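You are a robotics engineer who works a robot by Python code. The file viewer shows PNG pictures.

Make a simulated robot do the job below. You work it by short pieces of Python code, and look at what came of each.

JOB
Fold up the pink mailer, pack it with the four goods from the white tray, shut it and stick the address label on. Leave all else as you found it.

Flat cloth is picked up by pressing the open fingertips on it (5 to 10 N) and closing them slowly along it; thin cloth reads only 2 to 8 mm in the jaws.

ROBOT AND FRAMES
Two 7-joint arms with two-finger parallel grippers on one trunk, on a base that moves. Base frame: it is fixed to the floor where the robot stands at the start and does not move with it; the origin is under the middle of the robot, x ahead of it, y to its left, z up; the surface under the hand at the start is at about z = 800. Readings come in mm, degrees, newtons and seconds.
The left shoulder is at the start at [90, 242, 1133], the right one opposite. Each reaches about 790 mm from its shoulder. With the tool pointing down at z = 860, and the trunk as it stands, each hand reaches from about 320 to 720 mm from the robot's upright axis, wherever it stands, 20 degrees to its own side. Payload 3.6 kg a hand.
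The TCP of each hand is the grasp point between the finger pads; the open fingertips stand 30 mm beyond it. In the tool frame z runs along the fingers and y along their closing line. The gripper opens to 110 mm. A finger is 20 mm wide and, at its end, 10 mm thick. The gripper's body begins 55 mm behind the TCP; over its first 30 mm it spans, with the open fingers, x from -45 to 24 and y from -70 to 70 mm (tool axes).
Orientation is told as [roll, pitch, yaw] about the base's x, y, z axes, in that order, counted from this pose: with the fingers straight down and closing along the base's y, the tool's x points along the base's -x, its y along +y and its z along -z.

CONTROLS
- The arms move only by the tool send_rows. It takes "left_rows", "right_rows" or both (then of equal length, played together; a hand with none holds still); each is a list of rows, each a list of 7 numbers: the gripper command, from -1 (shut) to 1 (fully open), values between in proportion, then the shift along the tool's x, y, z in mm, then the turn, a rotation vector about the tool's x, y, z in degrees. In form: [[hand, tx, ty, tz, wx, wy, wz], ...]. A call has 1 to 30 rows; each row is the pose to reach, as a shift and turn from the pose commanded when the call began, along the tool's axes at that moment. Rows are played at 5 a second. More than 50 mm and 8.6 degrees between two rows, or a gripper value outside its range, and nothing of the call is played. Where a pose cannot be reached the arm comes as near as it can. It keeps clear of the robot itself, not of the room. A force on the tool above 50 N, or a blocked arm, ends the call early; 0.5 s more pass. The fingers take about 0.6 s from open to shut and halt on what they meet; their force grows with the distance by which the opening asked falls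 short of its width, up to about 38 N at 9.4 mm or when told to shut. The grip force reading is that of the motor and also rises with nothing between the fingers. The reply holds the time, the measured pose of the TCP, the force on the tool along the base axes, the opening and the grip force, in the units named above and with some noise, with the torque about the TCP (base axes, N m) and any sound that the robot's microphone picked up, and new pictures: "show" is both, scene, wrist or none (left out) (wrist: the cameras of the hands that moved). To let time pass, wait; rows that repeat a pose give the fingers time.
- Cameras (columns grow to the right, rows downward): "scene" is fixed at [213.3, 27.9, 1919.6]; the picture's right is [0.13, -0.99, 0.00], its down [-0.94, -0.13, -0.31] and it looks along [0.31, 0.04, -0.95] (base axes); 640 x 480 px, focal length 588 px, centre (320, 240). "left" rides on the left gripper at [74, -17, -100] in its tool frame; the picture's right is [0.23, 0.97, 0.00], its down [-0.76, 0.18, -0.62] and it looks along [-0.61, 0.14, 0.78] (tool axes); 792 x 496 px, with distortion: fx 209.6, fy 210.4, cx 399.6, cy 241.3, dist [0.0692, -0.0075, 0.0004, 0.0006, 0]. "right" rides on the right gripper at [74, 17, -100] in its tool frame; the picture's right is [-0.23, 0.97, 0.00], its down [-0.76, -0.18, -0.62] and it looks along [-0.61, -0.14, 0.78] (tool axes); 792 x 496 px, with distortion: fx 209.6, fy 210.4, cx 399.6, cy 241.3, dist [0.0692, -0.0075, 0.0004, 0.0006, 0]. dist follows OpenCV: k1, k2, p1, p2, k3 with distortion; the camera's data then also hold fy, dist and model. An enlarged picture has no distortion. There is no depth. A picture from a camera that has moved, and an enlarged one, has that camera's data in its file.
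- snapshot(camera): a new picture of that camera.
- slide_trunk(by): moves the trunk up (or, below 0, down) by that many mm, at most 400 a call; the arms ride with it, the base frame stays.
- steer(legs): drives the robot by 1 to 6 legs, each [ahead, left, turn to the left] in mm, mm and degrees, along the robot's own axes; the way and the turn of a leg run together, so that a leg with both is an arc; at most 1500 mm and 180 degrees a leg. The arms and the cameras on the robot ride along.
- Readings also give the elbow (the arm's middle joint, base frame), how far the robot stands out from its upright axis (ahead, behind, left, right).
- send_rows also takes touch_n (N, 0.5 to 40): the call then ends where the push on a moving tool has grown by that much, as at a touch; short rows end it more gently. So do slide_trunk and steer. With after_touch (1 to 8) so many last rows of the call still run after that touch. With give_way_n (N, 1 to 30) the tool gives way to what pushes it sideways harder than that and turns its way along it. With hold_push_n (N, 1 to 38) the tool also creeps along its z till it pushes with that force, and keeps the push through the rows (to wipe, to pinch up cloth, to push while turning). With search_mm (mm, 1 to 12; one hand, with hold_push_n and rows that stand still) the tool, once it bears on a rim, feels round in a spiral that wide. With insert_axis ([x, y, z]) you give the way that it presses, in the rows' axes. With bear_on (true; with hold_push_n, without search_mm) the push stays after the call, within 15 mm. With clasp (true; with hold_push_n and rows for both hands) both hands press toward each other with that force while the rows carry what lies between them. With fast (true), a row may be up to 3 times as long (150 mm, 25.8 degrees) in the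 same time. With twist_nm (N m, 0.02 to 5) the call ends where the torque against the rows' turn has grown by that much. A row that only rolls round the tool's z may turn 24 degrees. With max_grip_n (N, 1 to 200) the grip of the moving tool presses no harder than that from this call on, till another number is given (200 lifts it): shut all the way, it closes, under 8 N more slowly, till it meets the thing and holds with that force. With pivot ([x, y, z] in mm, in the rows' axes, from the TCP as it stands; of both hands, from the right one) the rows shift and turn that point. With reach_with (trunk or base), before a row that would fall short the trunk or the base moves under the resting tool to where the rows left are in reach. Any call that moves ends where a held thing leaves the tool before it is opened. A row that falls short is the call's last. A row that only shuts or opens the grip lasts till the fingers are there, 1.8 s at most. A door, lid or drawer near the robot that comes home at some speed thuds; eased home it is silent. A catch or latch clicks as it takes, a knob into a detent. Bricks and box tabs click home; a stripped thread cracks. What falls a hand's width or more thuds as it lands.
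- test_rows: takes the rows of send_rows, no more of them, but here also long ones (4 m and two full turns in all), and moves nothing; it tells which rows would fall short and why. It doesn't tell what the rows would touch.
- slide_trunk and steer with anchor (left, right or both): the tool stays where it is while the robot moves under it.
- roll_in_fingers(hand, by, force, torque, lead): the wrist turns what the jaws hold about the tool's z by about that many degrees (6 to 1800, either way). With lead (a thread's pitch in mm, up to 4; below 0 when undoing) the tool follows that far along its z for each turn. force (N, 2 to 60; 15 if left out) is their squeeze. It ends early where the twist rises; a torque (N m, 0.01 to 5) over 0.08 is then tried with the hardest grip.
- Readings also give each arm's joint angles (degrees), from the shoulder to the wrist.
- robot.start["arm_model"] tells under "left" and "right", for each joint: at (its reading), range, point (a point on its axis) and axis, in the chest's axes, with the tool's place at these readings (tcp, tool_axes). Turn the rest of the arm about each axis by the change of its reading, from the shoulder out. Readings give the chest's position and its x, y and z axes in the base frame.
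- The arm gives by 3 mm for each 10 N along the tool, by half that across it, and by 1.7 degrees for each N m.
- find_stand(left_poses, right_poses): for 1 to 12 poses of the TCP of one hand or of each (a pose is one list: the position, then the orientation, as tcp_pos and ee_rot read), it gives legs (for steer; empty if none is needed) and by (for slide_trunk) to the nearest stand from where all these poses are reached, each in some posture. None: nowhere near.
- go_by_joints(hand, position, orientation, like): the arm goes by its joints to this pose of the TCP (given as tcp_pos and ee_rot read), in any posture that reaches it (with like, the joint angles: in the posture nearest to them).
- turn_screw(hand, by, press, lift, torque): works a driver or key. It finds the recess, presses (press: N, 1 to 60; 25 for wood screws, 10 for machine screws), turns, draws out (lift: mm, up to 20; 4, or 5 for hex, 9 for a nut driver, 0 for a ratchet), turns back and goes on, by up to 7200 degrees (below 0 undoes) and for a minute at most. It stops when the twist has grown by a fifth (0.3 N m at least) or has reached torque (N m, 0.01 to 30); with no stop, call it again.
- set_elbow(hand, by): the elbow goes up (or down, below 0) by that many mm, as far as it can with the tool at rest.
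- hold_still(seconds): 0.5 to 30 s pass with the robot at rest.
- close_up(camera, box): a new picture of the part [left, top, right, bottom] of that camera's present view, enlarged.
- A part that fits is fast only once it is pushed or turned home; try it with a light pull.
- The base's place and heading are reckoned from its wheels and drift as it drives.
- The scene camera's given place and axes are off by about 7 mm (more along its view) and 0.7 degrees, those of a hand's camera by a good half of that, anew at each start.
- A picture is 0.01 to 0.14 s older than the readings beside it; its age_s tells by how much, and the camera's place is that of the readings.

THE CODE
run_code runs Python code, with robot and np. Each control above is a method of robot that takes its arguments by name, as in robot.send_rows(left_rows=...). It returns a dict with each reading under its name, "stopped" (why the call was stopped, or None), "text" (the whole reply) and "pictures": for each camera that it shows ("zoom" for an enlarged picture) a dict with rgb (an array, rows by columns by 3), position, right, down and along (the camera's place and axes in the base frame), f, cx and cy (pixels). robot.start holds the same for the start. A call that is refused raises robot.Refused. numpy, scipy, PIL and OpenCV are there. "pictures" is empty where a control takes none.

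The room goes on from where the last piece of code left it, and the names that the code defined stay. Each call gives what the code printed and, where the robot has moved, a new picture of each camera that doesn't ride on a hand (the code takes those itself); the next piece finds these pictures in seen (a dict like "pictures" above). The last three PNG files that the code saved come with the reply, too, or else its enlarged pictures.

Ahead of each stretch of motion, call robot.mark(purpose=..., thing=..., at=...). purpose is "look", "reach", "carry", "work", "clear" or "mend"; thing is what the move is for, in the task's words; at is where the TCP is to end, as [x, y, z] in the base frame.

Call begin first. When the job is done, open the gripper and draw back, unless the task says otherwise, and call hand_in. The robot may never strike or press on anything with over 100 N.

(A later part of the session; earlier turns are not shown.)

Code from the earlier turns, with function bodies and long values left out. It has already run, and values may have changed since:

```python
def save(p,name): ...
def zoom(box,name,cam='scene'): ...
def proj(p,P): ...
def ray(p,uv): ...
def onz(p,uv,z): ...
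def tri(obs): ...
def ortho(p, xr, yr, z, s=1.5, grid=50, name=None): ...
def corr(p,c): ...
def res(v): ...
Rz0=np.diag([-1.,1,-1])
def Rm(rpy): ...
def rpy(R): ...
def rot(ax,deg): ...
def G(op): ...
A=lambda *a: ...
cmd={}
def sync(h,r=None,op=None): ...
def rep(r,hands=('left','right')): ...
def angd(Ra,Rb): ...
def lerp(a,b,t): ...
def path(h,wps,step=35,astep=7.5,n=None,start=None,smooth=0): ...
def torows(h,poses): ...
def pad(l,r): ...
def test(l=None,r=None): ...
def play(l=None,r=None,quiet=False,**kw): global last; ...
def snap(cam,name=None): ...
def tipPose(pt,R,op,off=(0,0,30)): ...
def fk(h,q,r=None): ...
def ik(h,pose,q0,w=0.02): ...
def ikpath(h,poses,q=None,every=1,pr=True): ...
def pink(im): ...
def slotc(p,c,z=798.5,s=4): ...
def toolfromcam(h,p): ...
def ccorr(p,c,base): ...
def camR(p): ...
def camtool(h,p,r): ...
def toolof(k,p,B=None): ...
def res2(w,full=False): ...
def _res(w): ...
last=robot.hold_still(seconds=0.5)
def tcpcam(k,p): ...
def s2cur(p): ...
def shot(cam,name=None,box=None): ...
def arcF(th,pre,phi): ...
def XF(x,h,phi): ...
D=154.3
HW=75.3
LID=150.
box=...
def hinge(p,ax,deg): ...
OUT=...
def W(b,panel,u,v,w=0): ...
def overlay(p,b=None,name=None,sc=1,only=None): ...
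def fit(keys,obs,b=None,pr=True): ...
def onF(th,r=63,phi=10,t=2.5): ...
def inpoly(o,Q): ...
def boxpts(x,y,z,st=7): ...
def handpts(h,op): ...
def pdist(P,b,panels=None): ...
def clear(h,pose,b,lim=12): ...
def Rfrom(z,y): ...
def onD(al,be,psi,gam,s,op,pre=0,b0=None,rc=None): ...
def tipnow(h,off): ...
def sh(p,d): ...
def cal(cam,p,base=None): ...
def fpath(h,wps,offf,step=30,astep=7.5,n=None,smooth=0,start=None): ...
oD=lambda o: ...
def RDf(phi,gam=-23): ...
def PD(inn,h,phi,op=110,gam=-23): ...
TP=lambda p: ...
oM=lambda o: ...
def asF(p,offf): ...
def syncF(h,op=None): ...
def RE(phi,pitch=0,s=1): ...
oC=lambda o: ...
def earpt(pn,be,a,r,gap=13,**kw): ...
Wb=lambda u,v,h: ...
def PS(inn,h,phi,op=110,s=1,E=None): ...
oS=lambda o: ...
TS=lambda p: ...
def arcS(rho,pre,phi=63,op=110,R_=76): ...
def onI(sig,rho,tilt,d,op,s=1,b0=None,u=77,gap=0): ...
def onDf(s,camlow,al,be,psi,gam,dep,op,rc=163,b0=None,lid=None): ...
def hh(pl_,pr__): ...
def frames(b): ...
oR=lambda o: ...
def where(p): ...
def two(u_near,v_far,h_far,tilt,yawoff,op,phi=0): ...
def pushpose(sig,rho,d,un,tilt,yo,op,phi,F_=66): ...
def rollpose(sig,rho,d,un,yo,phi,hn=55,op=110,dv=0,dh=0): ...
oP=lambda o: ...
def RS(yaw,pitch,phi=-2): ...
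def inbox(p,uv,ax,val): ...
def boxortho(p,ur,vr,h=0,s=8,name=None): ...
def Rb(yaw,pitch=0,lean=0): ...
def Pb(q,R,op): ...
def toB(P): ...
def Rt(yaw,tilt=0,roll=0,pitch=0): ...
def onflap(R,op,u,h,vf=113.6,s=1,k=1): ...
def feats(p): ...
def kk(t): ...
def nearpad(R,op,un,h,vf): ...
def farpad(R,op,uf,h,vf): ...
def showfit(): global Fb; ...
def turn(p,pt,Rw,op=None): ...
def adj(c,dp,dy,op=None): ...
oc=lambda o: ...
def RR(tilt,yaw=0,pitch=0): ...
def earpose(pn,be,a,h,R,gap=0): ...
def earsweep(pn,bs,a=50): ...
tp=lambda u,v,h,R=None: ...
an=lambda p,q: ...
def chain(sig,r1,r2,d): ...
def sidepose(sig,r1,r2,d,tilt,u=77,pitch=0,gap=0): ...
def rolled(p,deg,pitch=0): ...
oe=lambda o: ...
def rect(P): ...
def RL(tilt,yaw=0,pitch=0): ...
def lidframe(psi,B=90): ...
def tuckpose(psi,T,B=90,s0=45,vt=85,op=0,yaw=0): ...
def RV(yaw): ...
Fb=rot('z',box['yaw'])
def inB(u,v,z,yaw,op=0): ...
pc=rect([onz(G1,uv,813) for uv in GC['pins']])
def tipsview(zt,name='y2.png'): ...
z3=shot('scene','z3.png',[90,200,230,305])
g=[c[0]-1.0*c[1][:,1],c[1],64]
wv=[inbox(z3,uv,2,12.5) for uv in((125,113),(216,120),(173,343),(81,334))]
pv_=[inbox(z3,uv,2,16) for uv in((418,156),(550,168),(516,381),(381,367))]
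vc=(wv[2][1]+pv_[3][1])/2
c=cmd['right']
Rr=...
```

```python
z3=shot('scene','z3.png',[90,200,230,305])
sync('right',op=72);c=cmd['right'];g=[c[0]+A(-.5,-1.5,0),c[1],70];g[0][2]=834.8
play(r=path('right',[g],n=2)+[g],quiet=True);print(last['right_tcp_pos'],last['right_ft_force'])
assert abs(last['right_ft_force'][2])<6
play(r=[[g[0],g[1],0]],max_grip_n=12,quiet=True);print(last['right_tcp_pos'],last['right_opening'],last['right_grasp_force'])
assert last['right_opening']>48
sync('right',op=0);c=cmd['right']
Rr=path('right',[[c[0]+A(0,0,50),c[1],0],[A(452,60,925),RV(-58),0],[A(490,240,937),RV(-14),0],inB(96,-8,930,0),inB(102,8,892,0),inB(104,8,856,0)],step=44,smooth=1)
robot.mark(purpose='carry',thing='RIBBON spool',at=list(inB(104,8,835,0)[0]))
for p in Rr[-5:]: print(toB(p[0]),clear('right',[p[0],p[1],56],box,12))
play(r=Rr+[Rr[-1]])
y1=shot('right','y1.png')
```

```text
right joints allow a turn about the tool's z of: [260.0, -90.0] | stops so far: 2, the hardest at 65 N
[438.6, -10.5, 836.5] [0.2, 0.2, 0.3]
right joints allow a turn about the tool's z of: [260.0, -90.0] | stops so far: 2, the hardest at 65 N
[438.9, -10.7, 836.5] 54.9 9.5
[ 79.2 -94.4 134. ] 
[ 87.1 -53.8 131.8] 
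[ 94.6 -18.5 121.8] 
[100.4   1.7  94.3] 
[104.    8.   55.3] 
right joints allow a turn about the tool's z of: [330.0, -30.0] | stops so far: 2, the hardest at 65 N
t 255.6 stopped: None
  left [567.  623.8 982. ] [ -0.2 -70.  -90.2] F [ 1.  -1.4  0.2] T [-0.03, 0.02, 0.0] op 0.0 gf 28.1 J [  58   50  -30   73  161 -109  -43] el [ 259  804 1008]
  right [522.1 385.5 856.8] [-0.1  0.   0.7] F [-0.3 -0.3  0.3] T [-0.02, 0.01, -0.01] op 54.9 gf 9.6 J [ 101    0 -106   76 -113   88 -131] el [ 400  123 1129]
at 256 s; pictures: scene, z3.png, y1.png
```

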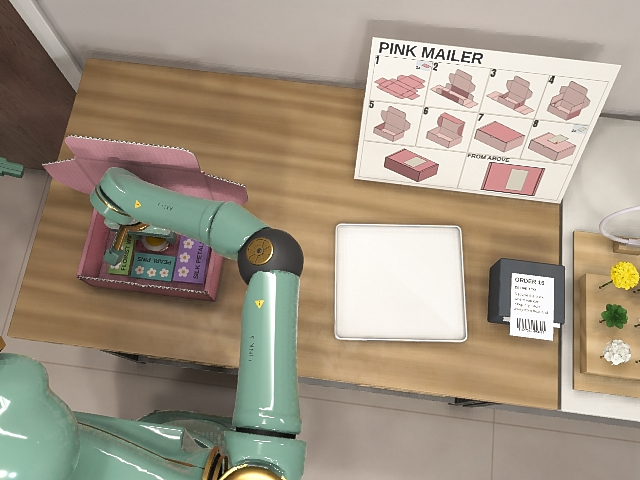

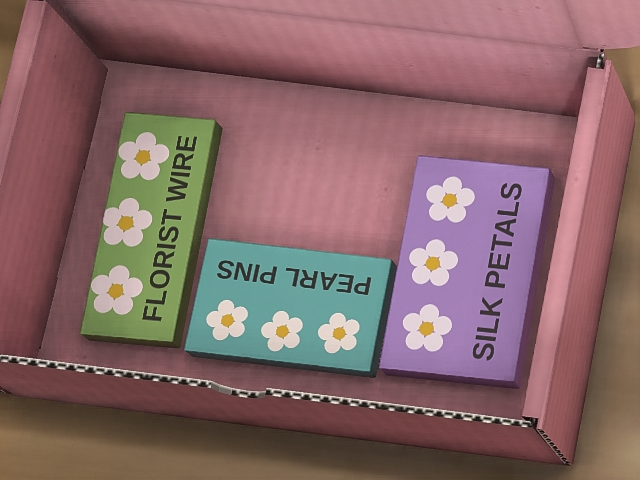

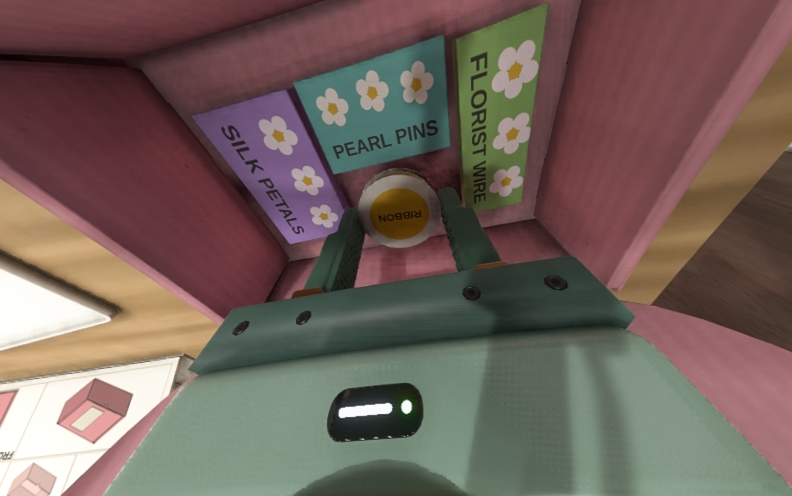

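```python
sync('right',op=0);c=cmd['right']
play(r=[sh(c,(0,-min(2.5,d*.4),-d)) for d in(6,12,17,19.5,21.5,23.5,25.5)],touch_n=3.5,quiet=True);print(last['right_tcp_pos'])
sync('right',op=0);c=cmd['right'];assert c[0][2]<839
play(r=[[c[0],c[1],61]],quiet=True);print(last['right_opening'],last['right_ft_force'])
def lidpt(r,v,d=0,psi=None,B=None):
    B=box['B'] if B is None else B;psi=180-box['B']-box['lid'] if psi is None else psi
    o,e,m=lidframe(psi,B);return o+r*e+d*m+A(0,v,0)
Rp=RR(55,0,180-box['B']-box['lid']-90)
hold=tipPose(Wb(*lidpt(132,-65)),Rp,0,(0,0,31));pre=[hold[0]-Rp[:,2]*72,Rp,30]
c=cmd['right']
Rr=path('right',[[c[0]+A(-3,0,50),c[1],61],[c[0]+A(-18,-35,105),RV(-14),55],tipPose(Wb(85,-115,175),Fb@rot('x',22)@rot('z',-55)@Rz0,40,(0,0,31)),tipPose(Wb(130,-160,245),Fb@rot('x',46)@rot('z',-85)@Rz0,30,(0,0,31)),sh(pre,-Rp[:,2]*18),pre],step=40,astep=8,smooth=1)
for p in Rr: print(toB(p[0]),clear('right',p,box,12))
test(r=Rr)
```

```text
right joints allow a turn about the tool's z of: [330.0, -30.0] | stops so far: 2, the hardest at 65 N | stopped in row 6 (right hand): the force on the tool changed by as much as was asked; the commanded pose now lies on the row's line, as far along as the tool got
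[521.2, 382.8, 836.8]
right joints allow a turn about the tool's z of: [330.0, -30.0] | stops so far: 2, the hardest at 65 N
60.6 [0.1, 1.1, 0.3]
[101.5   2.4  73.2] 
[ 95.5  -8.8 106.3] 
[ 89.3 -25.6 132.4] 
[ 86.4 -42.9 149.3] 
[ 85.8 -59.7 160.8] 
[ 85.6 -76.4 171.5] 
[ 85.4 -93.1 182.2] 
[  85.2 -109.8  193. ] 
[  87.3 -125.2  204.2] 
[  94.1 -137.9  216.5] 
[ 103.3 -149.2  229.2] 
[ 112.4 -160.5  242. ] 
[ 121.9 -171.4  254.6] 
[ 136.5 -176.2  265.1] 
[ 156.7 -167.8  268.7] 
[ 174.3 -149.4  264.3] 
every row is in reach
at 258 s; pictures: scene
```

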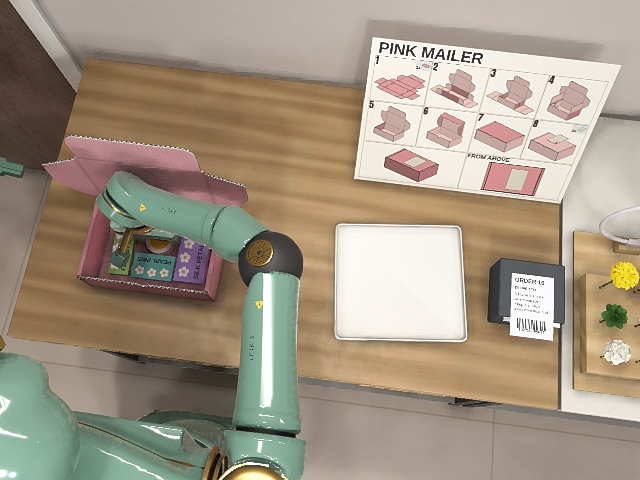

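```python
robot.mark(purpose='reach',thing='lid of the mailer (to steady it)',at=list(hold[0]))
play(r=Rr+[Rr[-1]],max_grip_n=200)
y1=shot('right','y1.png');z3=shot('scene','z3.png',[30,110,270,310]);y2=shot('left','y2.png')
overlay(y1,name='y1.png',only=['lid','tuck','dR','dL','B']);overlay(z3,name='z3.png',only=['lid','tuck','dR','dL','B','base']);overlay(y2,name='y2.png',only=['lid','tuck','dR','dL','B']);
```

```text
right joints allow a turn about the tool's z of: [260.0, -90.0] | stops so far: 2, the hardest at 65 N
t 261.9 stopped: None
  left [567.3 623.8 981.7] [ -0.3 -70.  -90.2] F [-0.2 -0.3 -1. ] T [0.01, -0.03, 0.04] op 0.0 gf 28.2 J [  58   50  -30   73  161 -109  -43] el [ 258  802 1009]
  right [ 594.3  229.9 1062.8] [ -7.3  54.8 -94.3] F [0.4 0.8 1. ] T [0.01, -0.02, -0.01] op 30.1 gf 0.1 J [ 94  39 -70  81 -78  84 -76] el [ 348  -83 1116]
at 262 s; pictures: scene, y1.png, z3.png, y2.png
```

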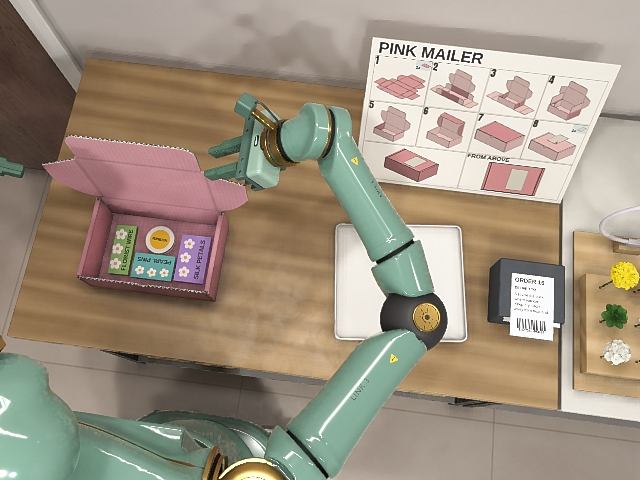

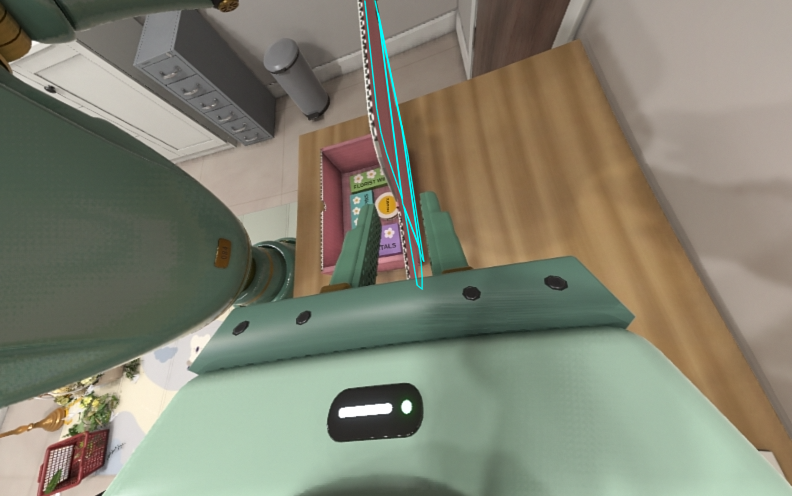

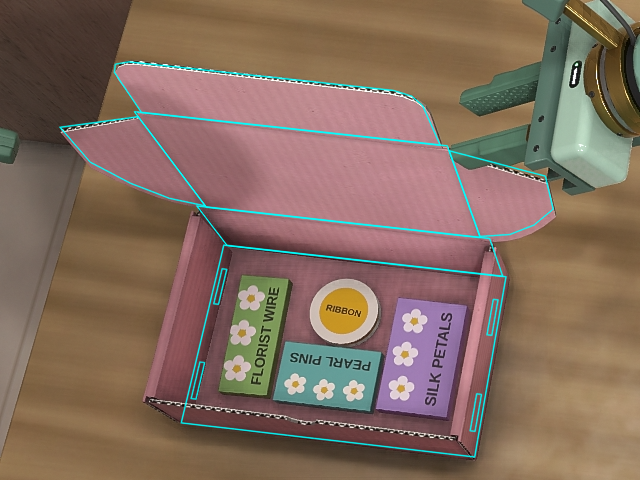

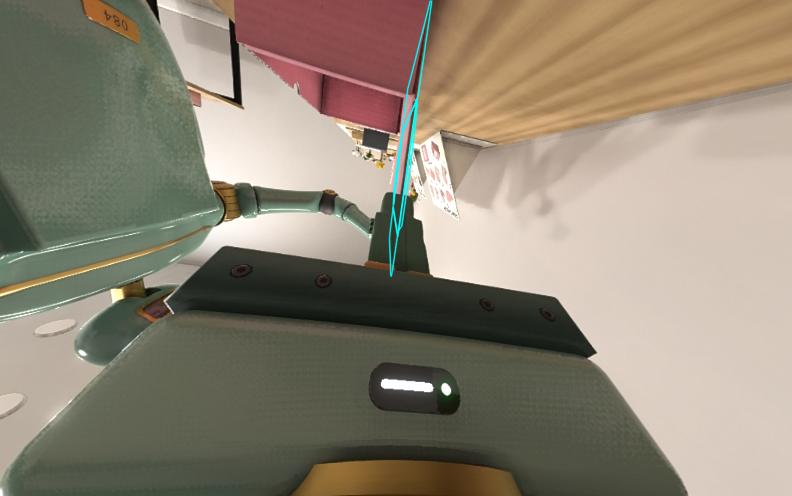

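```python
box['lid']=1.5;PS_=180-box['B']-box['lid']
Rp=RR(55,0,PS_-90);hold=tipPose(Wb(*lidpt(132,-65)),Rp,0,(0,0,31));hold=sh(hold,Fb@A(-1,0,0))
def flappose(s,be,a,r,R,psi=None,B=None,gap=0):
    B=box['B'] if B is None else B;psi=180-box['B']-box['lid'] if psi is None else psi
    o,e,m=lidframe(psi,B);b_=np.radians(be);V=A(0,s,0);d=np.cos(b_)*V+np.sin(b_)*m;n=-np.cos(b_)*m+np.sin(b_)*V
    c=o+r*e+110*V+a*d;Q=np.array([(x,y,0) for x in(-8.5,8.5) for y in(-8.5,8.5)])@(Fb.T@R).T;k=np.argmin(Q@n)
    off=Q[k]-(Q[k]@e)*e
    return tipPose(Wb(*(c+n*(1.35+gap)-off)),R,0,(0,0,31))
def lsweep(bs): return [(be,flappose(1,be,np.interp(be,[120,170],[48,53]),95,RL(70,np.interp(be,[80,170],[0,15]),PS_-90))) for be in bs]
sync('right',op=30);sync('left',op=0)
Rr=path('right',[[hold[0]-Rp[:,2]*60,Rp,30],[hold[0],Rp,24]],step=25)+[hold]*3
l0=flappose(1,4,48,95,RL(70,0,PS_-90),gap=9)
L=path('left',[tipPose(Wb(178,205,172),RL(70),0,(0,0,31)),tipPose(Wb(186,180,171),RL(70,0,2),0,(0,0,31)),l0],step=18)
for p in L: print(toB(p[0]),clear('left',p,box,8))
SL=lsweep([14,35,56,77,98,118,137,153,164,171,171])
for be,p in SL[3:]: print(be,toB(p[0]),clear('left',p,dict(box,dL=be),10),hh(p,hold))
play(l=L,r=Rr)
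z3=shot('scene','z3.png',[0,110,270,310]);y2=shot('left','y2.png')
```

```text
[171.3 237.6 182.1] 
[181.3 224.4 182.2] 
[185.9 207.5 181.3] 
[180.6 190.6 178.5] f-/dL 5
77 [127.2 154.2 181.1] f+/dL -0, f-/dL -1 186
98 [107.3 136.2 182. ] f+/dL -1, f-/dL -1 173
118 [110.2 119.6 181.8] f+/dL -1, f-/dL 1 156
137 [116.6 104.8 181.4] f+/dL -1, f-/dL 3 141
153 [125.6  94.5 180.9] f+/dL -1, f-/dL 5 130
164 [133.4  89.1 180.4] f+/dL -1, f-/dL 5 123
171 [139.   86.6 180.1] f+/lid 8, f+/dL -1, f-/dL 6 120
171 [139.   86.6 180.1] f+/lid 8, f+/dL -1, f-/dL 6 120
left joints allow a turn about the tool's z of: [170.0, -220.0] | right joints allow a turn about the tool's z of: [250.0, -100.0] | stops so far: 2, the hardest at 65 N
t 263.8 stopped: None
  left [593.5 567.5 978.9] [ -6.9 -69.7 -82.2] F [-0.3  0.5 -0.4] T [0.0, 0.01, 0.0] op 0.0 gf 27.9 J [  61   43  -32   73  153 -102  -40] el [ 291  774 1001]
  right [ 583.6  285.3 1029.9] [ -5.2  55.2 -93.4] F [ 0.1 -4.9 11.9] T [-0.07, 0.16, 0.0] op 2.4 gf 37.4 J [ 90  35 -71  85 -81  73 -68] el [ 356  -62 1097]
   left_mean force [-0.03, -0.19, -0.27]
   right_mean force [0.32, -3.97, 11.86]
at 264 s; pictures: scene, z3.png, y2.png
```

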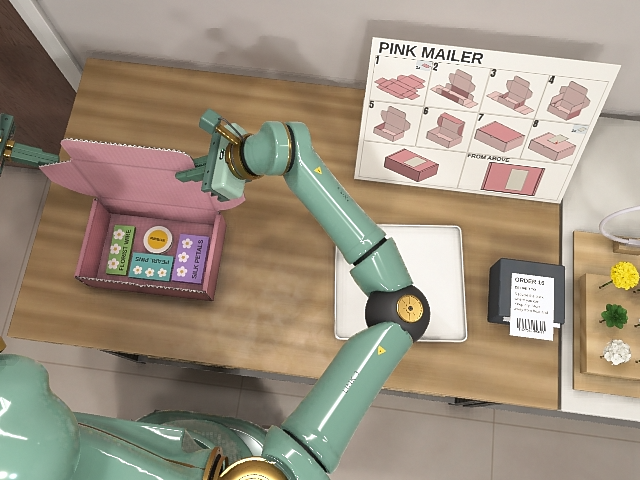

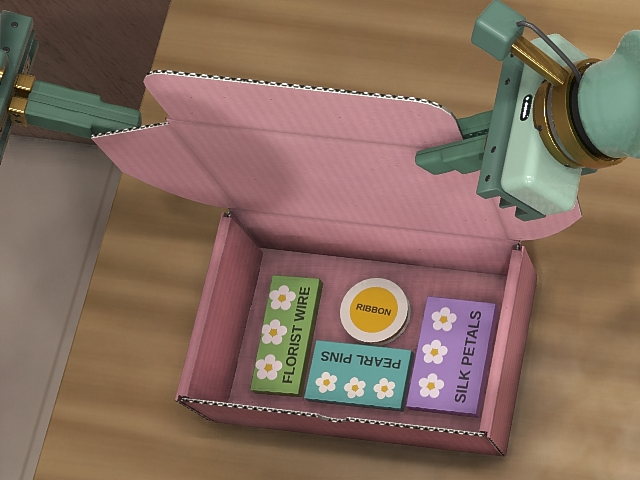

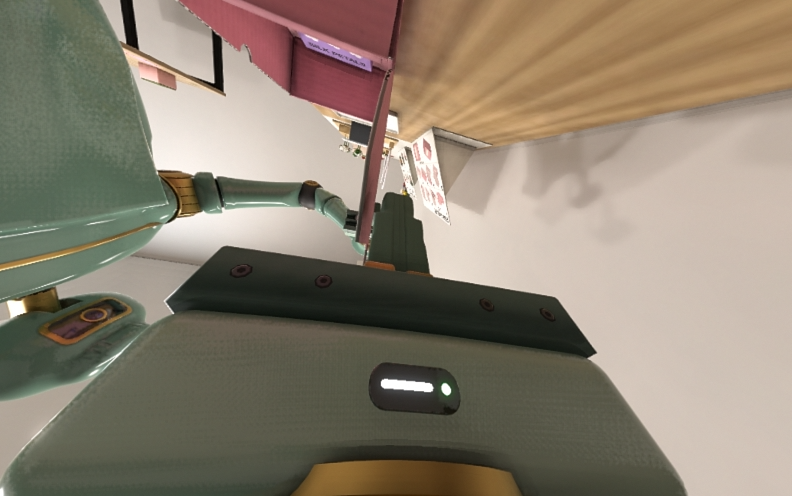

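```python
z4=shot('scene','z4.png',[40,130,240,310])
obs=[(z3,(263,249),'base',(D-1.3,0),(D-1.3,100)),(z3,(506,273),'base',(D-1.3,0),(D-1.3,100)),(z3,(262,253),'base',(0,113),(100,113)),(z3,(229,398),'base',(0,113),(100,113)),
(z3,(506,456),'base',-1,-122.3,-1.35),(z3,(537,271),'base',155.3,-122.3,-1.35),(z3,(214,423),'base',-1,122.3,-1.35),
(z3,(190,399),'F',(-HW+1.3,0,1.3),(-HW+1.3,100,1.3)),(z3,(480,432),'F',(-HW+1.3,0,1.3),(-HW+1.3,100,1.3)),
(z3,(250,211),'B',(D+HW-1.3,0,1.3),(D+HW-1.3,100,1.3)),(z3,(500,238),'B',(D+HW-1.3,0,1.3),(D+HW-1.3,100,1.3)),
(z3,(180,119),'lid',(D+HW+LID-1.3,0,1.3),(D+HW+LID-1.3,100,1.3)),(z3,(410,146),'lid',(D+HW+LID-1.3,0,1.3),(D+HW+LID-1.3,100,1.3))]
fit(['x','y','yaw','F','B','lid'],obs);Fb=rot('z',box['yaw']);PS_=180-box['B']-box['lid']
print(toB(tipnow('right',A(0,0,31))),lidpt(132,-65))
overlay(z4,name='z4.png',only=['lid','tuck','dR','dL','B','base']);overlay(y2,name='y2.png',only=['lid','tuck','dL','B']);
```

```text
{'x': 416.5, 'y': 378.5, 'yaw': 1.5, 'F': 89.4, 'B': 85.9, 'lid': 0.6} max res 2.7
[164.  -72.  211.6] [167.7 -65.  205.5]
at 264 s; pictures: z4.png, y2.png
```

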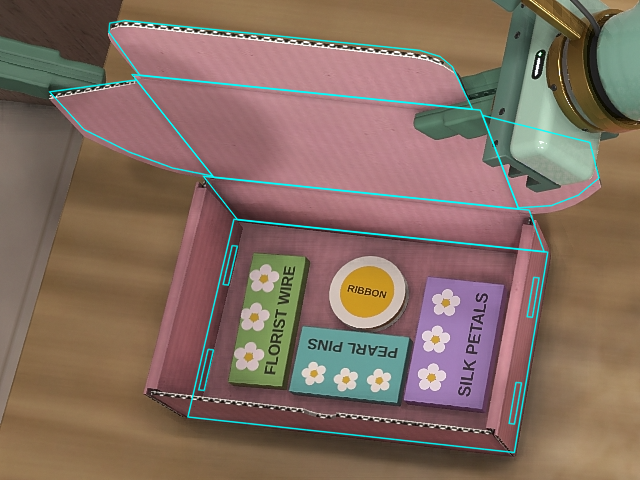

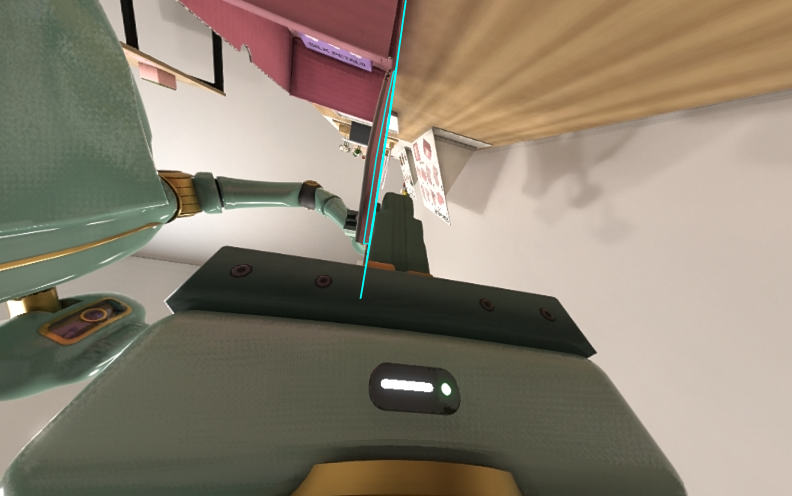

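```python
box['lid']=2.1;PS_=180-box['B']-box['lid']
SL=lsweep([14,35,56,77,98,118,137,153,164,170,170])
robot.mark(purpose='work',thing='left dust flap of the lid',at=list(SL[-1][1][0]))
play(l=[p for _,p in SL])
z3=shot('scene','z3.png',[50,120,190,240]);y2=shot('left','y2.png')
```

```text
left joints allow a turn about the tool's z of: [160.0, -240.0] | stops so far: 2, the hardest at 65 N
t 266.5 stopped: None
  left [551.3 467.6 981.2] [ -5.3 -69.7 -68.5] F [-0.3  0.  -0.3] T [0.1, 0.02, 0.0] op 0.0 gf 28.0 J [ 47  44 -31 107 119 -65 -24] el [246 780 959]
  right [ 584.5  286.2 1031.4] [ -5.1  55.3 -93.2] F [ 1.4 -2.6 12.3] T [-0.08, 0.14, 0.08] op 2.4 gf 37.6 J [ 90  34 -71  85 -81  74 -69] el [ 360  -62 1093]
at 266 s; pictures: scene, z3.png, y2.png
```

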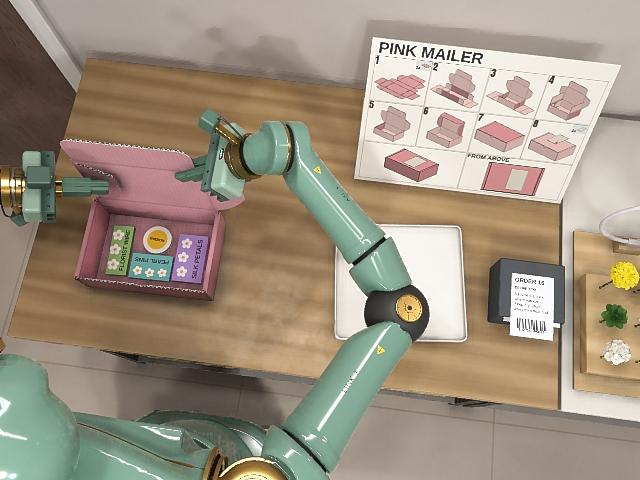

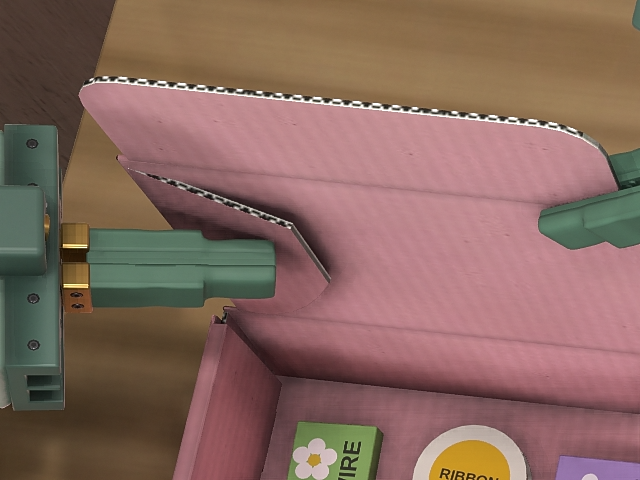

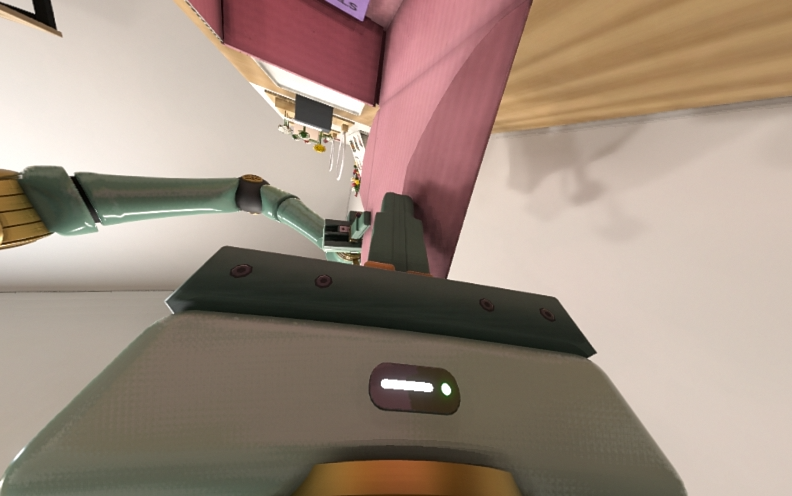

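```python
a_=inbox(z3,(293,223),2,194);b_=inbox(z3,(331,280),2,141);c_=inbox(z3,(127,169),2,217);d_=inbox(z3,(300,181),2,223);print(a_,b_,c_,d_,lidpt(120,110),lidpt(150,50))
print(180-np.degrees(np.arctan2((c_[0]-23*np.sin(np.radians(PS_-90)))-a_[0],c_[1]-a_[1])))
```

```text
[157.4  44.1 194. ] [153.1  43.8 141. ] [164.8 108.5 217. ] [164.8  32.9 223. ] [163.8 110.  193.7] [164.8  50.  223.7]
174.14353820362422
at 266 s; pictures: none, as the robot has not moved
```

```python
back=[p for _,p in lsweep([155,128,100,72])];back[-1]=sh(back[-1],Fb@A(-5,14,12))
robot.mark(purpose='clear',thing='left dust flap of the lid',at=list(back[-1][0]))
play(l=path('left',back,step=30))
z3=shot('scene','z3.png',[30,120,170,240]);y2=shot('left','y2.png')
```

```text
left joints allow a turn about the tool's z of: [190.0, -220.0] | stops so far: 2, the hardest at 65 N
t 267.7 stopped: None
  left [535.4 550.9 995.8] [ -5.4 -69.6 -83.5] F [ 0.1 -1.  -0.3] T [-0.02, -0.04, 0.01] op 0.0 gf 28.4 J [ 51  50 -28  94 150 -91 -36] el [241 806 997]
  right [ 584.3  286.2 1031.4] [ -5.1  55.3 -93. ] F [-0.3 -3.2 11. ] T [-0.02, 0.1, 0.07] op 2.4 gf 37.6 J [ 90  34 -71  85 -81  73 -68] el [ 360  -62 1093]
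at 268 s; pictures: scene, z3.png, y2.png
```

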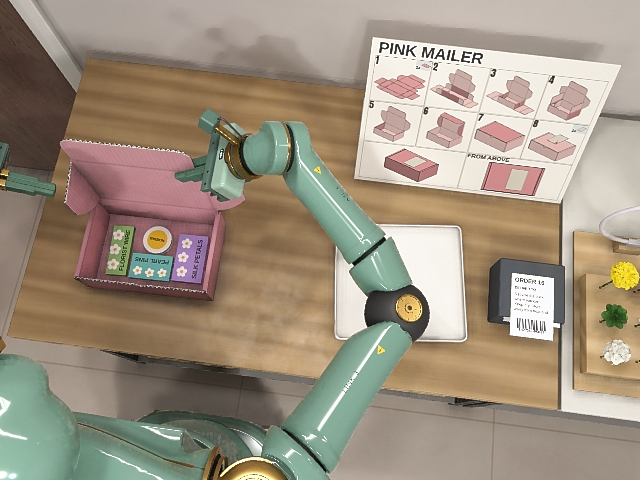

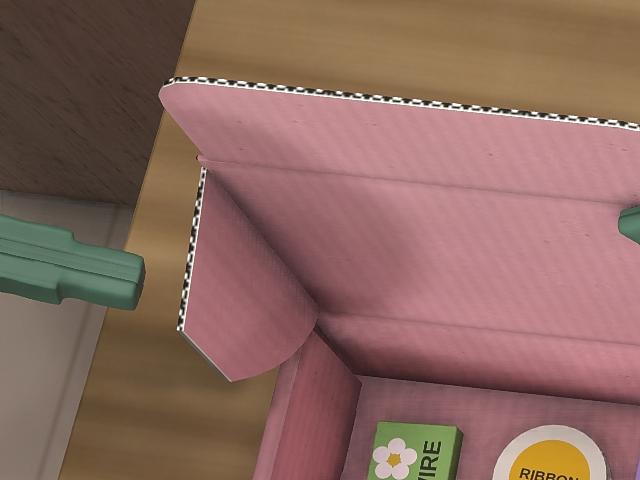

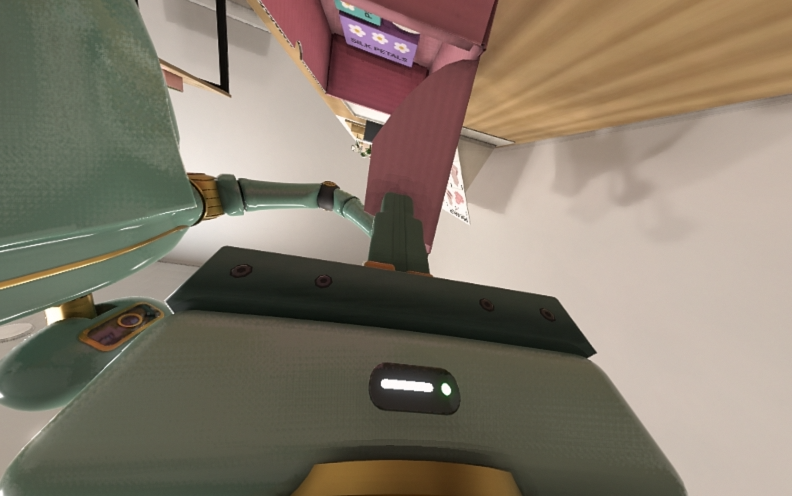

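```python
a_=inbox(z3,(180,329),2,196);b_=inbox(z3,(231,381),2,143);c_=inbox(z3,(204,168),2,217);print(a_,b_,c_,inbox(z3,(318,318),2,78))
print(90+np.degrees(np.arctan2(c_[1]-a_[1],c_[0]-a_[0])))
z5=shot('scene','z5.png',[55,140,125,220])
```

```text
[100.3 113.2 196. ] [ 96.6 111.6 143. ] [165.1 109.9 217. ] [152.6 108.7  78. ]
87.08467788335749
at 268 s; pictures: z5.png
```

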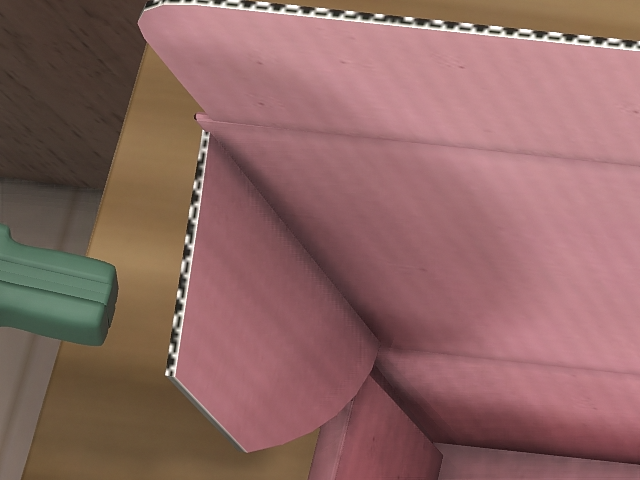

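```python
box['dL']=87;B0=box['B']
tk=tuckpose(PS_,0,B0,vt=87,op=0);pre=tuckpose(PS_,0,B0,vt=120,op=30)
L=path('left',[tipPose(Wb(135,150,240),RL(82,2,PS_-90),24,(0,0,31)),tuckpose(PS_,0,B0,vt=138,op=30),pre],step=30,smooth=1)
L+=path('left',[[tk[0],tk[1],28]],n=2,start=L[-1]);L+=[L[-1]]
for p in L: print(toB(p[0]),clear('left',p,box,8))
robot.mark(purpose='reach',thing='tuck of the lid',at=list(tk[0]))
play(l=L[:-3]+[L[-4]])
y2=shot('left','y2.png');overlay(y2,name='y2.png',only=['lid','tuck','dL','B']);z3=shot('scene','z3.png',[30,110,170,230])
```

```text
[128.6 176.3 219.6] 
[139.9 177.1 243.7] 
[154.9 168.7 260. ] 
[166.4 151.  268.6] 
[166.4 134.5 268.6] 
[166.4 118.  268.6] 
[166.4 118.  268.6] 
left joints allow a turn about the tool's z of: [190.0, -210.0] | stops so far: 2, the hardest at 65 N
t 269.6 stopped: None
  left [ 580.9  532.5 1069.1] [-83.2 -88.   -5.5] F [-0.8  0.1  0.4] T [0.03, 0.02, 0.0] op 30.0 gf 0.0 J [ 54  35 -17  82 156 -96 -33] el [287 748 967]
  right [ 584.3  286.2 1031.4] [ -5.1  55.3 -93. ] F [ 0.3 -1.8 11.1] T [-0.1, 0.11, 0.11] op 2.4 gf 38.5 J [ 90  34 -71  85 -81  73 -69] el [ 360  -62 1093]
at 270 s; pictures: scene, y2.png, z3.png
```

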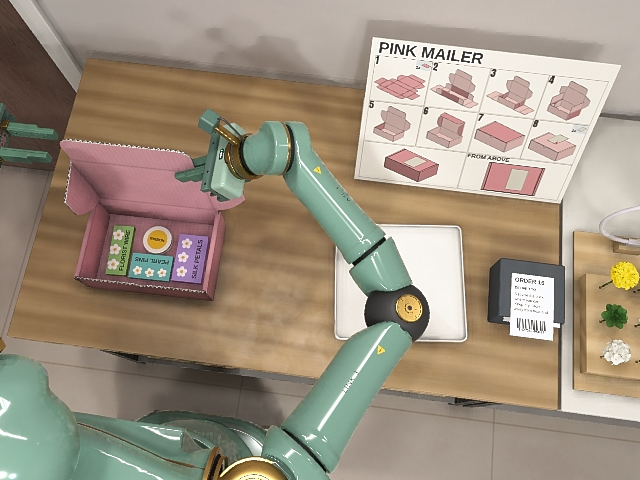

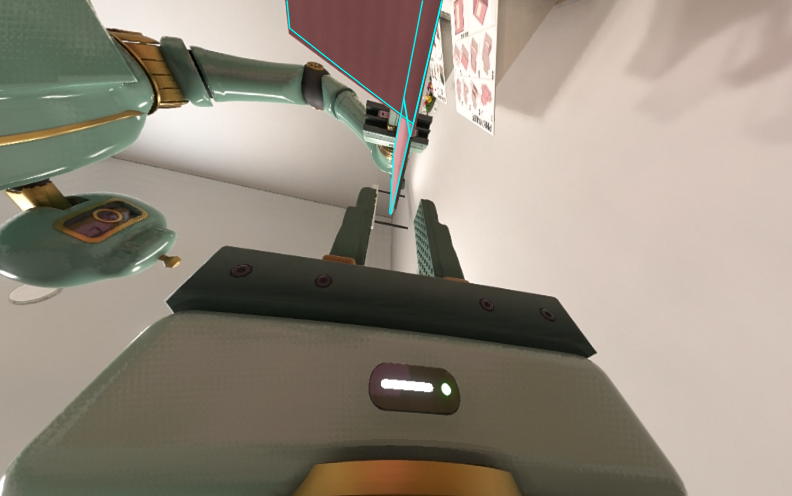

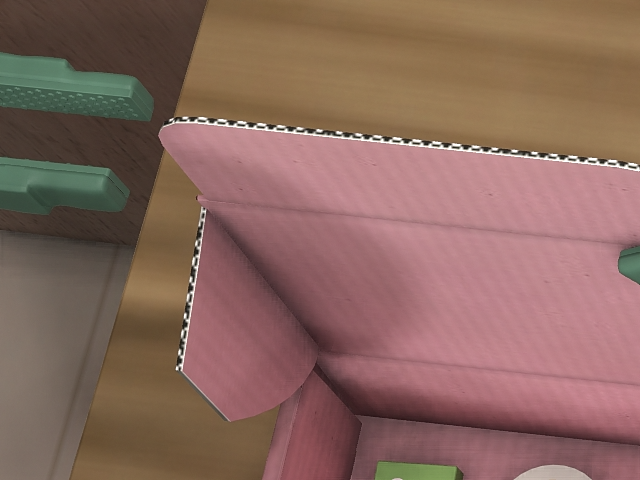

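```python
sync('left',op=30)
play(l=path('left',[[tk[0],tk[1],24]],n=2)+[[tk[0],tk[1],24]]*2+[tk],quiet=True);rep(last)
assert 1.5<last['left_opening']<4
box['dR']=3
def rsweep(bs,psi=None,B=None):
    ps=PS_ if psi is None else psi
    return [(be,flappose(-1,be,48,95,Fb@rot('y',ps-90+1e-9)@rot('x',68)@rot('z',-90)@Rz0,psi,B)) for be in bs]
sync('right',op=26);c=cmd['right'];zt=c[1][:,2]
r0=flappose(-1,3,48,95,RR(68,0,PS_-90),gap=9)
Rr=[[c[0],c[1],26]]*2+path('right',[[c[0]-zt*62,c[1],26],tipPose(Wb(184,-160,232),RR(60,0,2),6,(0,0,31)),tipPose(Wb(190,-166,198),RR(66,0,2),0,(0,0,31)),r0],step=28,smooth=1)
for p in Rr: print(toB(p[0]),round(p[2]),clear('right',p,box,8))
```

```text
left joints allow a turn about the tool's z of: [190.0, -220.0] | stops so far: 2, the hardest at 65 N
t 271.4 stopped: None
  left [ 579.4  501.5 1070.2] [-91.9 -87.9   3.6] F [2.  1.2 1.4] T [0.06, 0.06, 0.01] op 1.8 gf 37.4 J [ 54  32 -18  85 151 -91 -33] el [290 736 961]
  right [ 584.9  286.9 1030.3] [ -4.7  55.2 -92.6] F [-1.9 -2.7 11.5] T [-0.05, -0.02, 0.19] op 2.4 gf 38.0 J [ 90  34 -71  85 -81  74 -69] el [ 360  -62 1093]
   left_mean force [0.35, -0.36, 0.06]
   right_mean force [-0.57, -2.34, 11.1]
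[165.9 -95.9 229.6] 26 
[165.9 -95.9 229.6] 26 
[ 166.6 -117.1  244.2] 26 
[ 168.4 -138.3  255.3] 26 
[ 173.8 -159.9  256.8] 20 
[ 181.3 -178.5  246.8] 9 
[ 186.4 -189.1  227.6] 3 
[ 185.8 -192.   204. ] 0 
[ 179.7 -190.4  179.7] 0 f-/dR 6
at 271 s; pictures: scene
```

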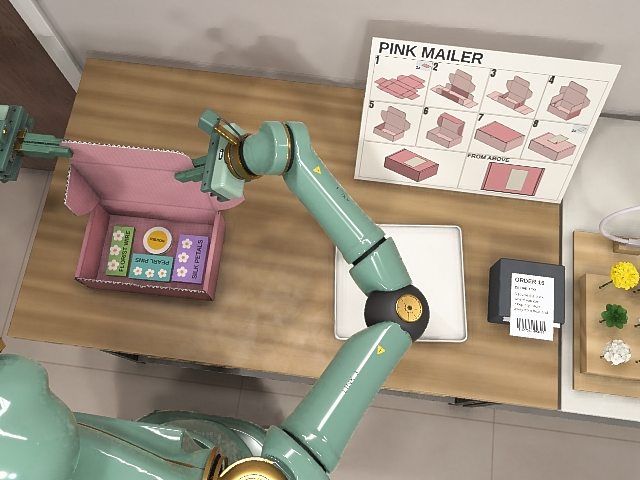

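```python
SR=[p for _,p in rsweep([12,32,52,70,86,99,99])]
robot.mark(purpose='work',thing='right dust flap of the lid',at=list(SR[-1][0]))
play(l=[sh(cmd['left'],(0,0,-1.2))],r=Rr+SR)
z3=shot('scene','z3.png',[40,120,270,310]);y1=shot('right','y1.png');y2=shot('left','y2.png')
```

```text
left joints allow a turn about the tool's z of: [190.0, -220.0] | right joints allow a turn about the tool's z of: [310.0, -90.0] | stops so far: 2, the hardest at 65 N
t 276.0 stopped: None
  left [ 578.   500.9 1069.5] [-92.6 -87.8   3.3] F [-1.7  0.8  3. ] T [0.06, 0.08, -0.55] op 2.1 gf 38.3 J [ 54  32 -18  85 152 -92 -32] el [293 735 962]
  right [527.5 244.5 976.1] [ -5.5  67.7 -94.1] F [ 1.8 -2.2  0.1] T [-0.01, 0.0, -0.06] op 0.0 gf 29.9 J [ 71  48 -63 100 -70  61 -77] el [ 296 -122 1033]
at 276 s; pictures: scene, z3.png, y1.png, y2.png
```

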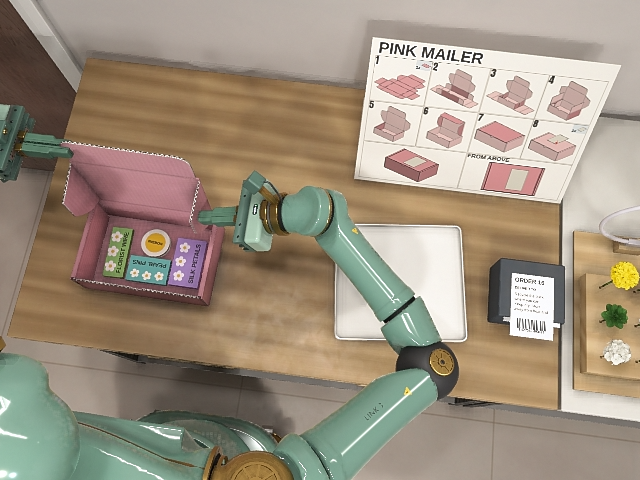

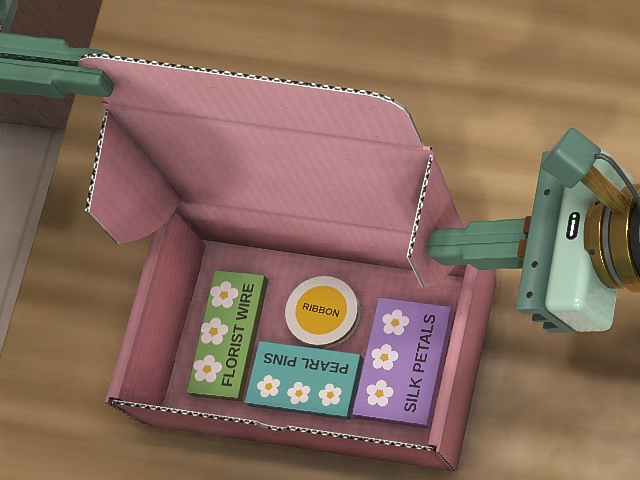

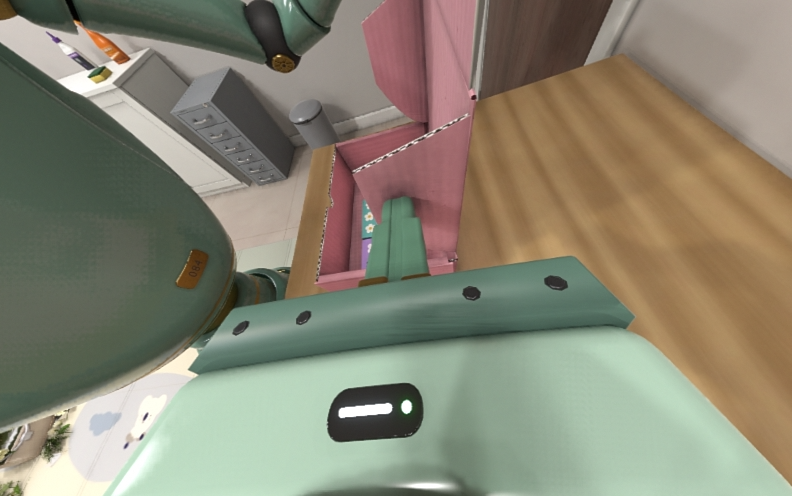

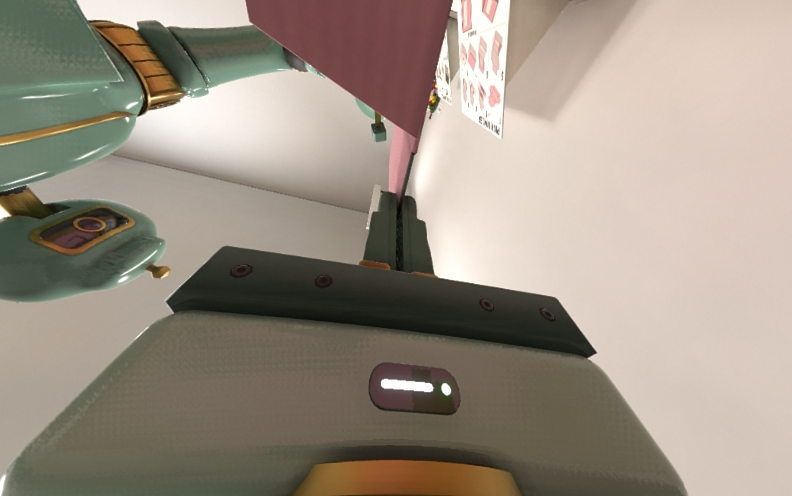

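```python
z5=shot('scene','z5.png',[170,160,230,245])
obs=[(z3,(205,241),'base',(D-1.3,0),(D-1.3,100)),(z3,(400,268),'base',(D-1.3,0),(D-1.3,100)),(z3,(204,245),'base',(0,113),(100,113)),(z3,(162,400),'base',(0,113),(100,113)),
(z3,(453,471),'base',-1,-122.3,-1.35),(z3,(496,276),'base',155.3,-122.3,-1.35),(z3,(146,429),'base',-1,122.3,-1.35),
(z3,(120,402),'F',(-HW+1.3,0,1.3),(-HW+1.3,100,1.3)),(z3,(425,445),'F',(-HW+1.3,0,1.3),(-HW+1.3,100,1.3)),
(z3,(190,203),'B',(D+HW-1.3,0,1.3),(D+HW-1.3,100,1.3)),(z3,(400,233),'B',(D+HW-1.3,0,1.3),(D+HW-1.3,100,1.3)),
(z3,(120,106),'lid',(D+HW+LID-1.3,0,1.3),(D+HW+LID-1.3,100,1.3)),(z3,(410,146),'lid',(D+HW+LID-1.3,0,1.3),(D+HW+LID-1.3,100,1.3))]
fit(['x','y','yaw','F','B','lid'],obs);Fb=rot('z',box['yaw']);PS_=180-box['B']-box['lid']
print('L tip',toB(tipnow('left',A(0,0,31))),lidpt(195,87),'R tip',toB(tipnow('right',A(0,0,31))))
print(inbox(z3,(428,155),2,217),inbox(z3,(409,259),2,196),inbox(z3,(107,108),2,217),inbox(z3,(87,209),2,196))
box['dR']=90;overlay(y1,name='y1.png',only=['lid','tuck','dL','dR','B','F']);
```

```text
{'x': 407.8, 'y': 385.9, 'yaw': -0.3, 'F': 90.2, 'B': 86.2, 'lid': -0.2} max res 2.4
L tip [170.1  85.  268.9] [172.9  87.  268.3] R tip [ 119.5 -112.   163.7]
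[ 165.9 -109.4  217. ] [  99.8 -106.1  196. ] [168.9 107.9 217. ] [104.1 112.4 196. ]
at 276 s; pictures: z5.png, y1.png
```

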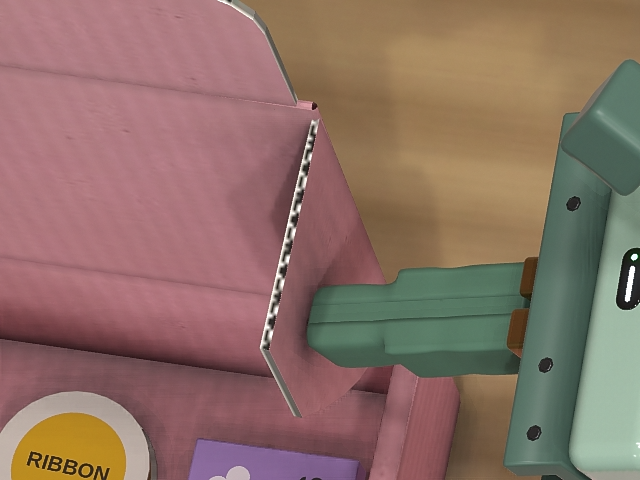

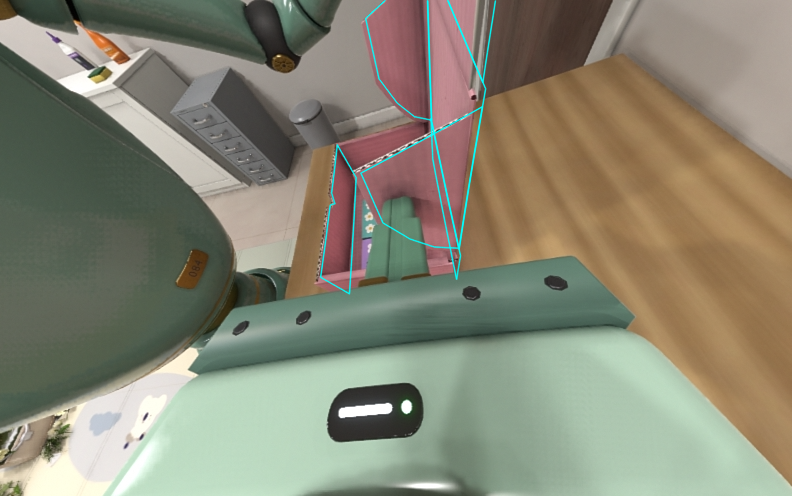

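```python
import inspect
ps=shot('scene','s.png',[20,100,320,325]); pl=snap('left','l.png'); pr_=snap('right','r.png')
print(PS_, cmd['left'], cmd['right'])
print(OUT)
```

```text
93.99650782192845 [array([ 579.8,  500.8, 1068.1]), array([[-0.,  1.,  0.],
       [-0.,  0., -1.],
       [-1., -0., -0.]]), 0] [array([527.3, 245.6, 982.9]), array([[ 0. ,  1. , -0. ],
       [ 0.4,  0. ,  0.9],
       [ 0.9, -0. , -0.4]]), 0]
{'base': [(0, -120.3), (0, 120.3), (154.3, 120.3), (154.3, -120.3)], 'F': [(0, -117.5), (0, 117.5), (-75.3, 117.5), (-75.3, 11), (-64.3, 0), (-75.3, -11), (-75.3, -117.5)], 'B': [(154.3, -117.5), (154.3, 117.5), (229.60000000000002, 117.5), (229.60000000000002, -117.5)], 'lid': [(229.60000000000002, -110), (229.60000000000002, 110), (379.6, 110), (379.6, -110)], 'tuck': [(379.6, -105), (379.6, 105), (432.6, 103), (443.6, 98), (448.6, 87), (448.6, -87), (443.6, -98), (432.6, -103)], 'eFL': [(-3, 117.5), (-3, 186), (-6, 190), (-58, 190), (-70.5, 165), (-73.5, 117.5)], 'eBL': [(157.3, 117.5), (157.3, 186), (160.3, 190), (212.3, 190), (224.8, 165), (227.8, 117.5)], 'sL': [(-1, 120.3), (-1, 197), (155.3, 197), (155.3, 120.3)], 'rL': [(3, 197), (3, 204.5), (151.3, 204.5), (151.3, 197)], 'iL': [(3, 204.5), (6, 277), (148.3, 277), (151.3, 204.5)], 'dL': [(231.60000000000002, 110), (241.60000000000002, 135), (264.6, 157), (296.6, 175), (349.6, 175), (372.6, 110)], 'eFR': [(-3, -117.5), (-3, -186), (-6, -190), (-58, -190), (-70.5, -165), (-73.5, -117.5)], 'eBR': [(157.3, -117.5), (157.3, -186), (160.3, -190), (212.3, -190), (224.8, -165), (227.8, -117.5)], 'sR': [(-1, -120.3), (-1, -197), (155.3, -197), (155.3, -120.3)], 'rR': [(3, -197), (3, -204.5), (151.3, -204.5), (151.3, -197)], 'iR': [(3, -204.5), (6, -277), (148.3, -277), (151.3, -204.5)], 'dR': [(231.60000000000002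, -110), (241.60000000000002, -135), (264.6, -157), (296.6, -175), (349.6, -175), (372.6, -110)]}
at 276 s; pictures: s.png, l.png, r.png
```

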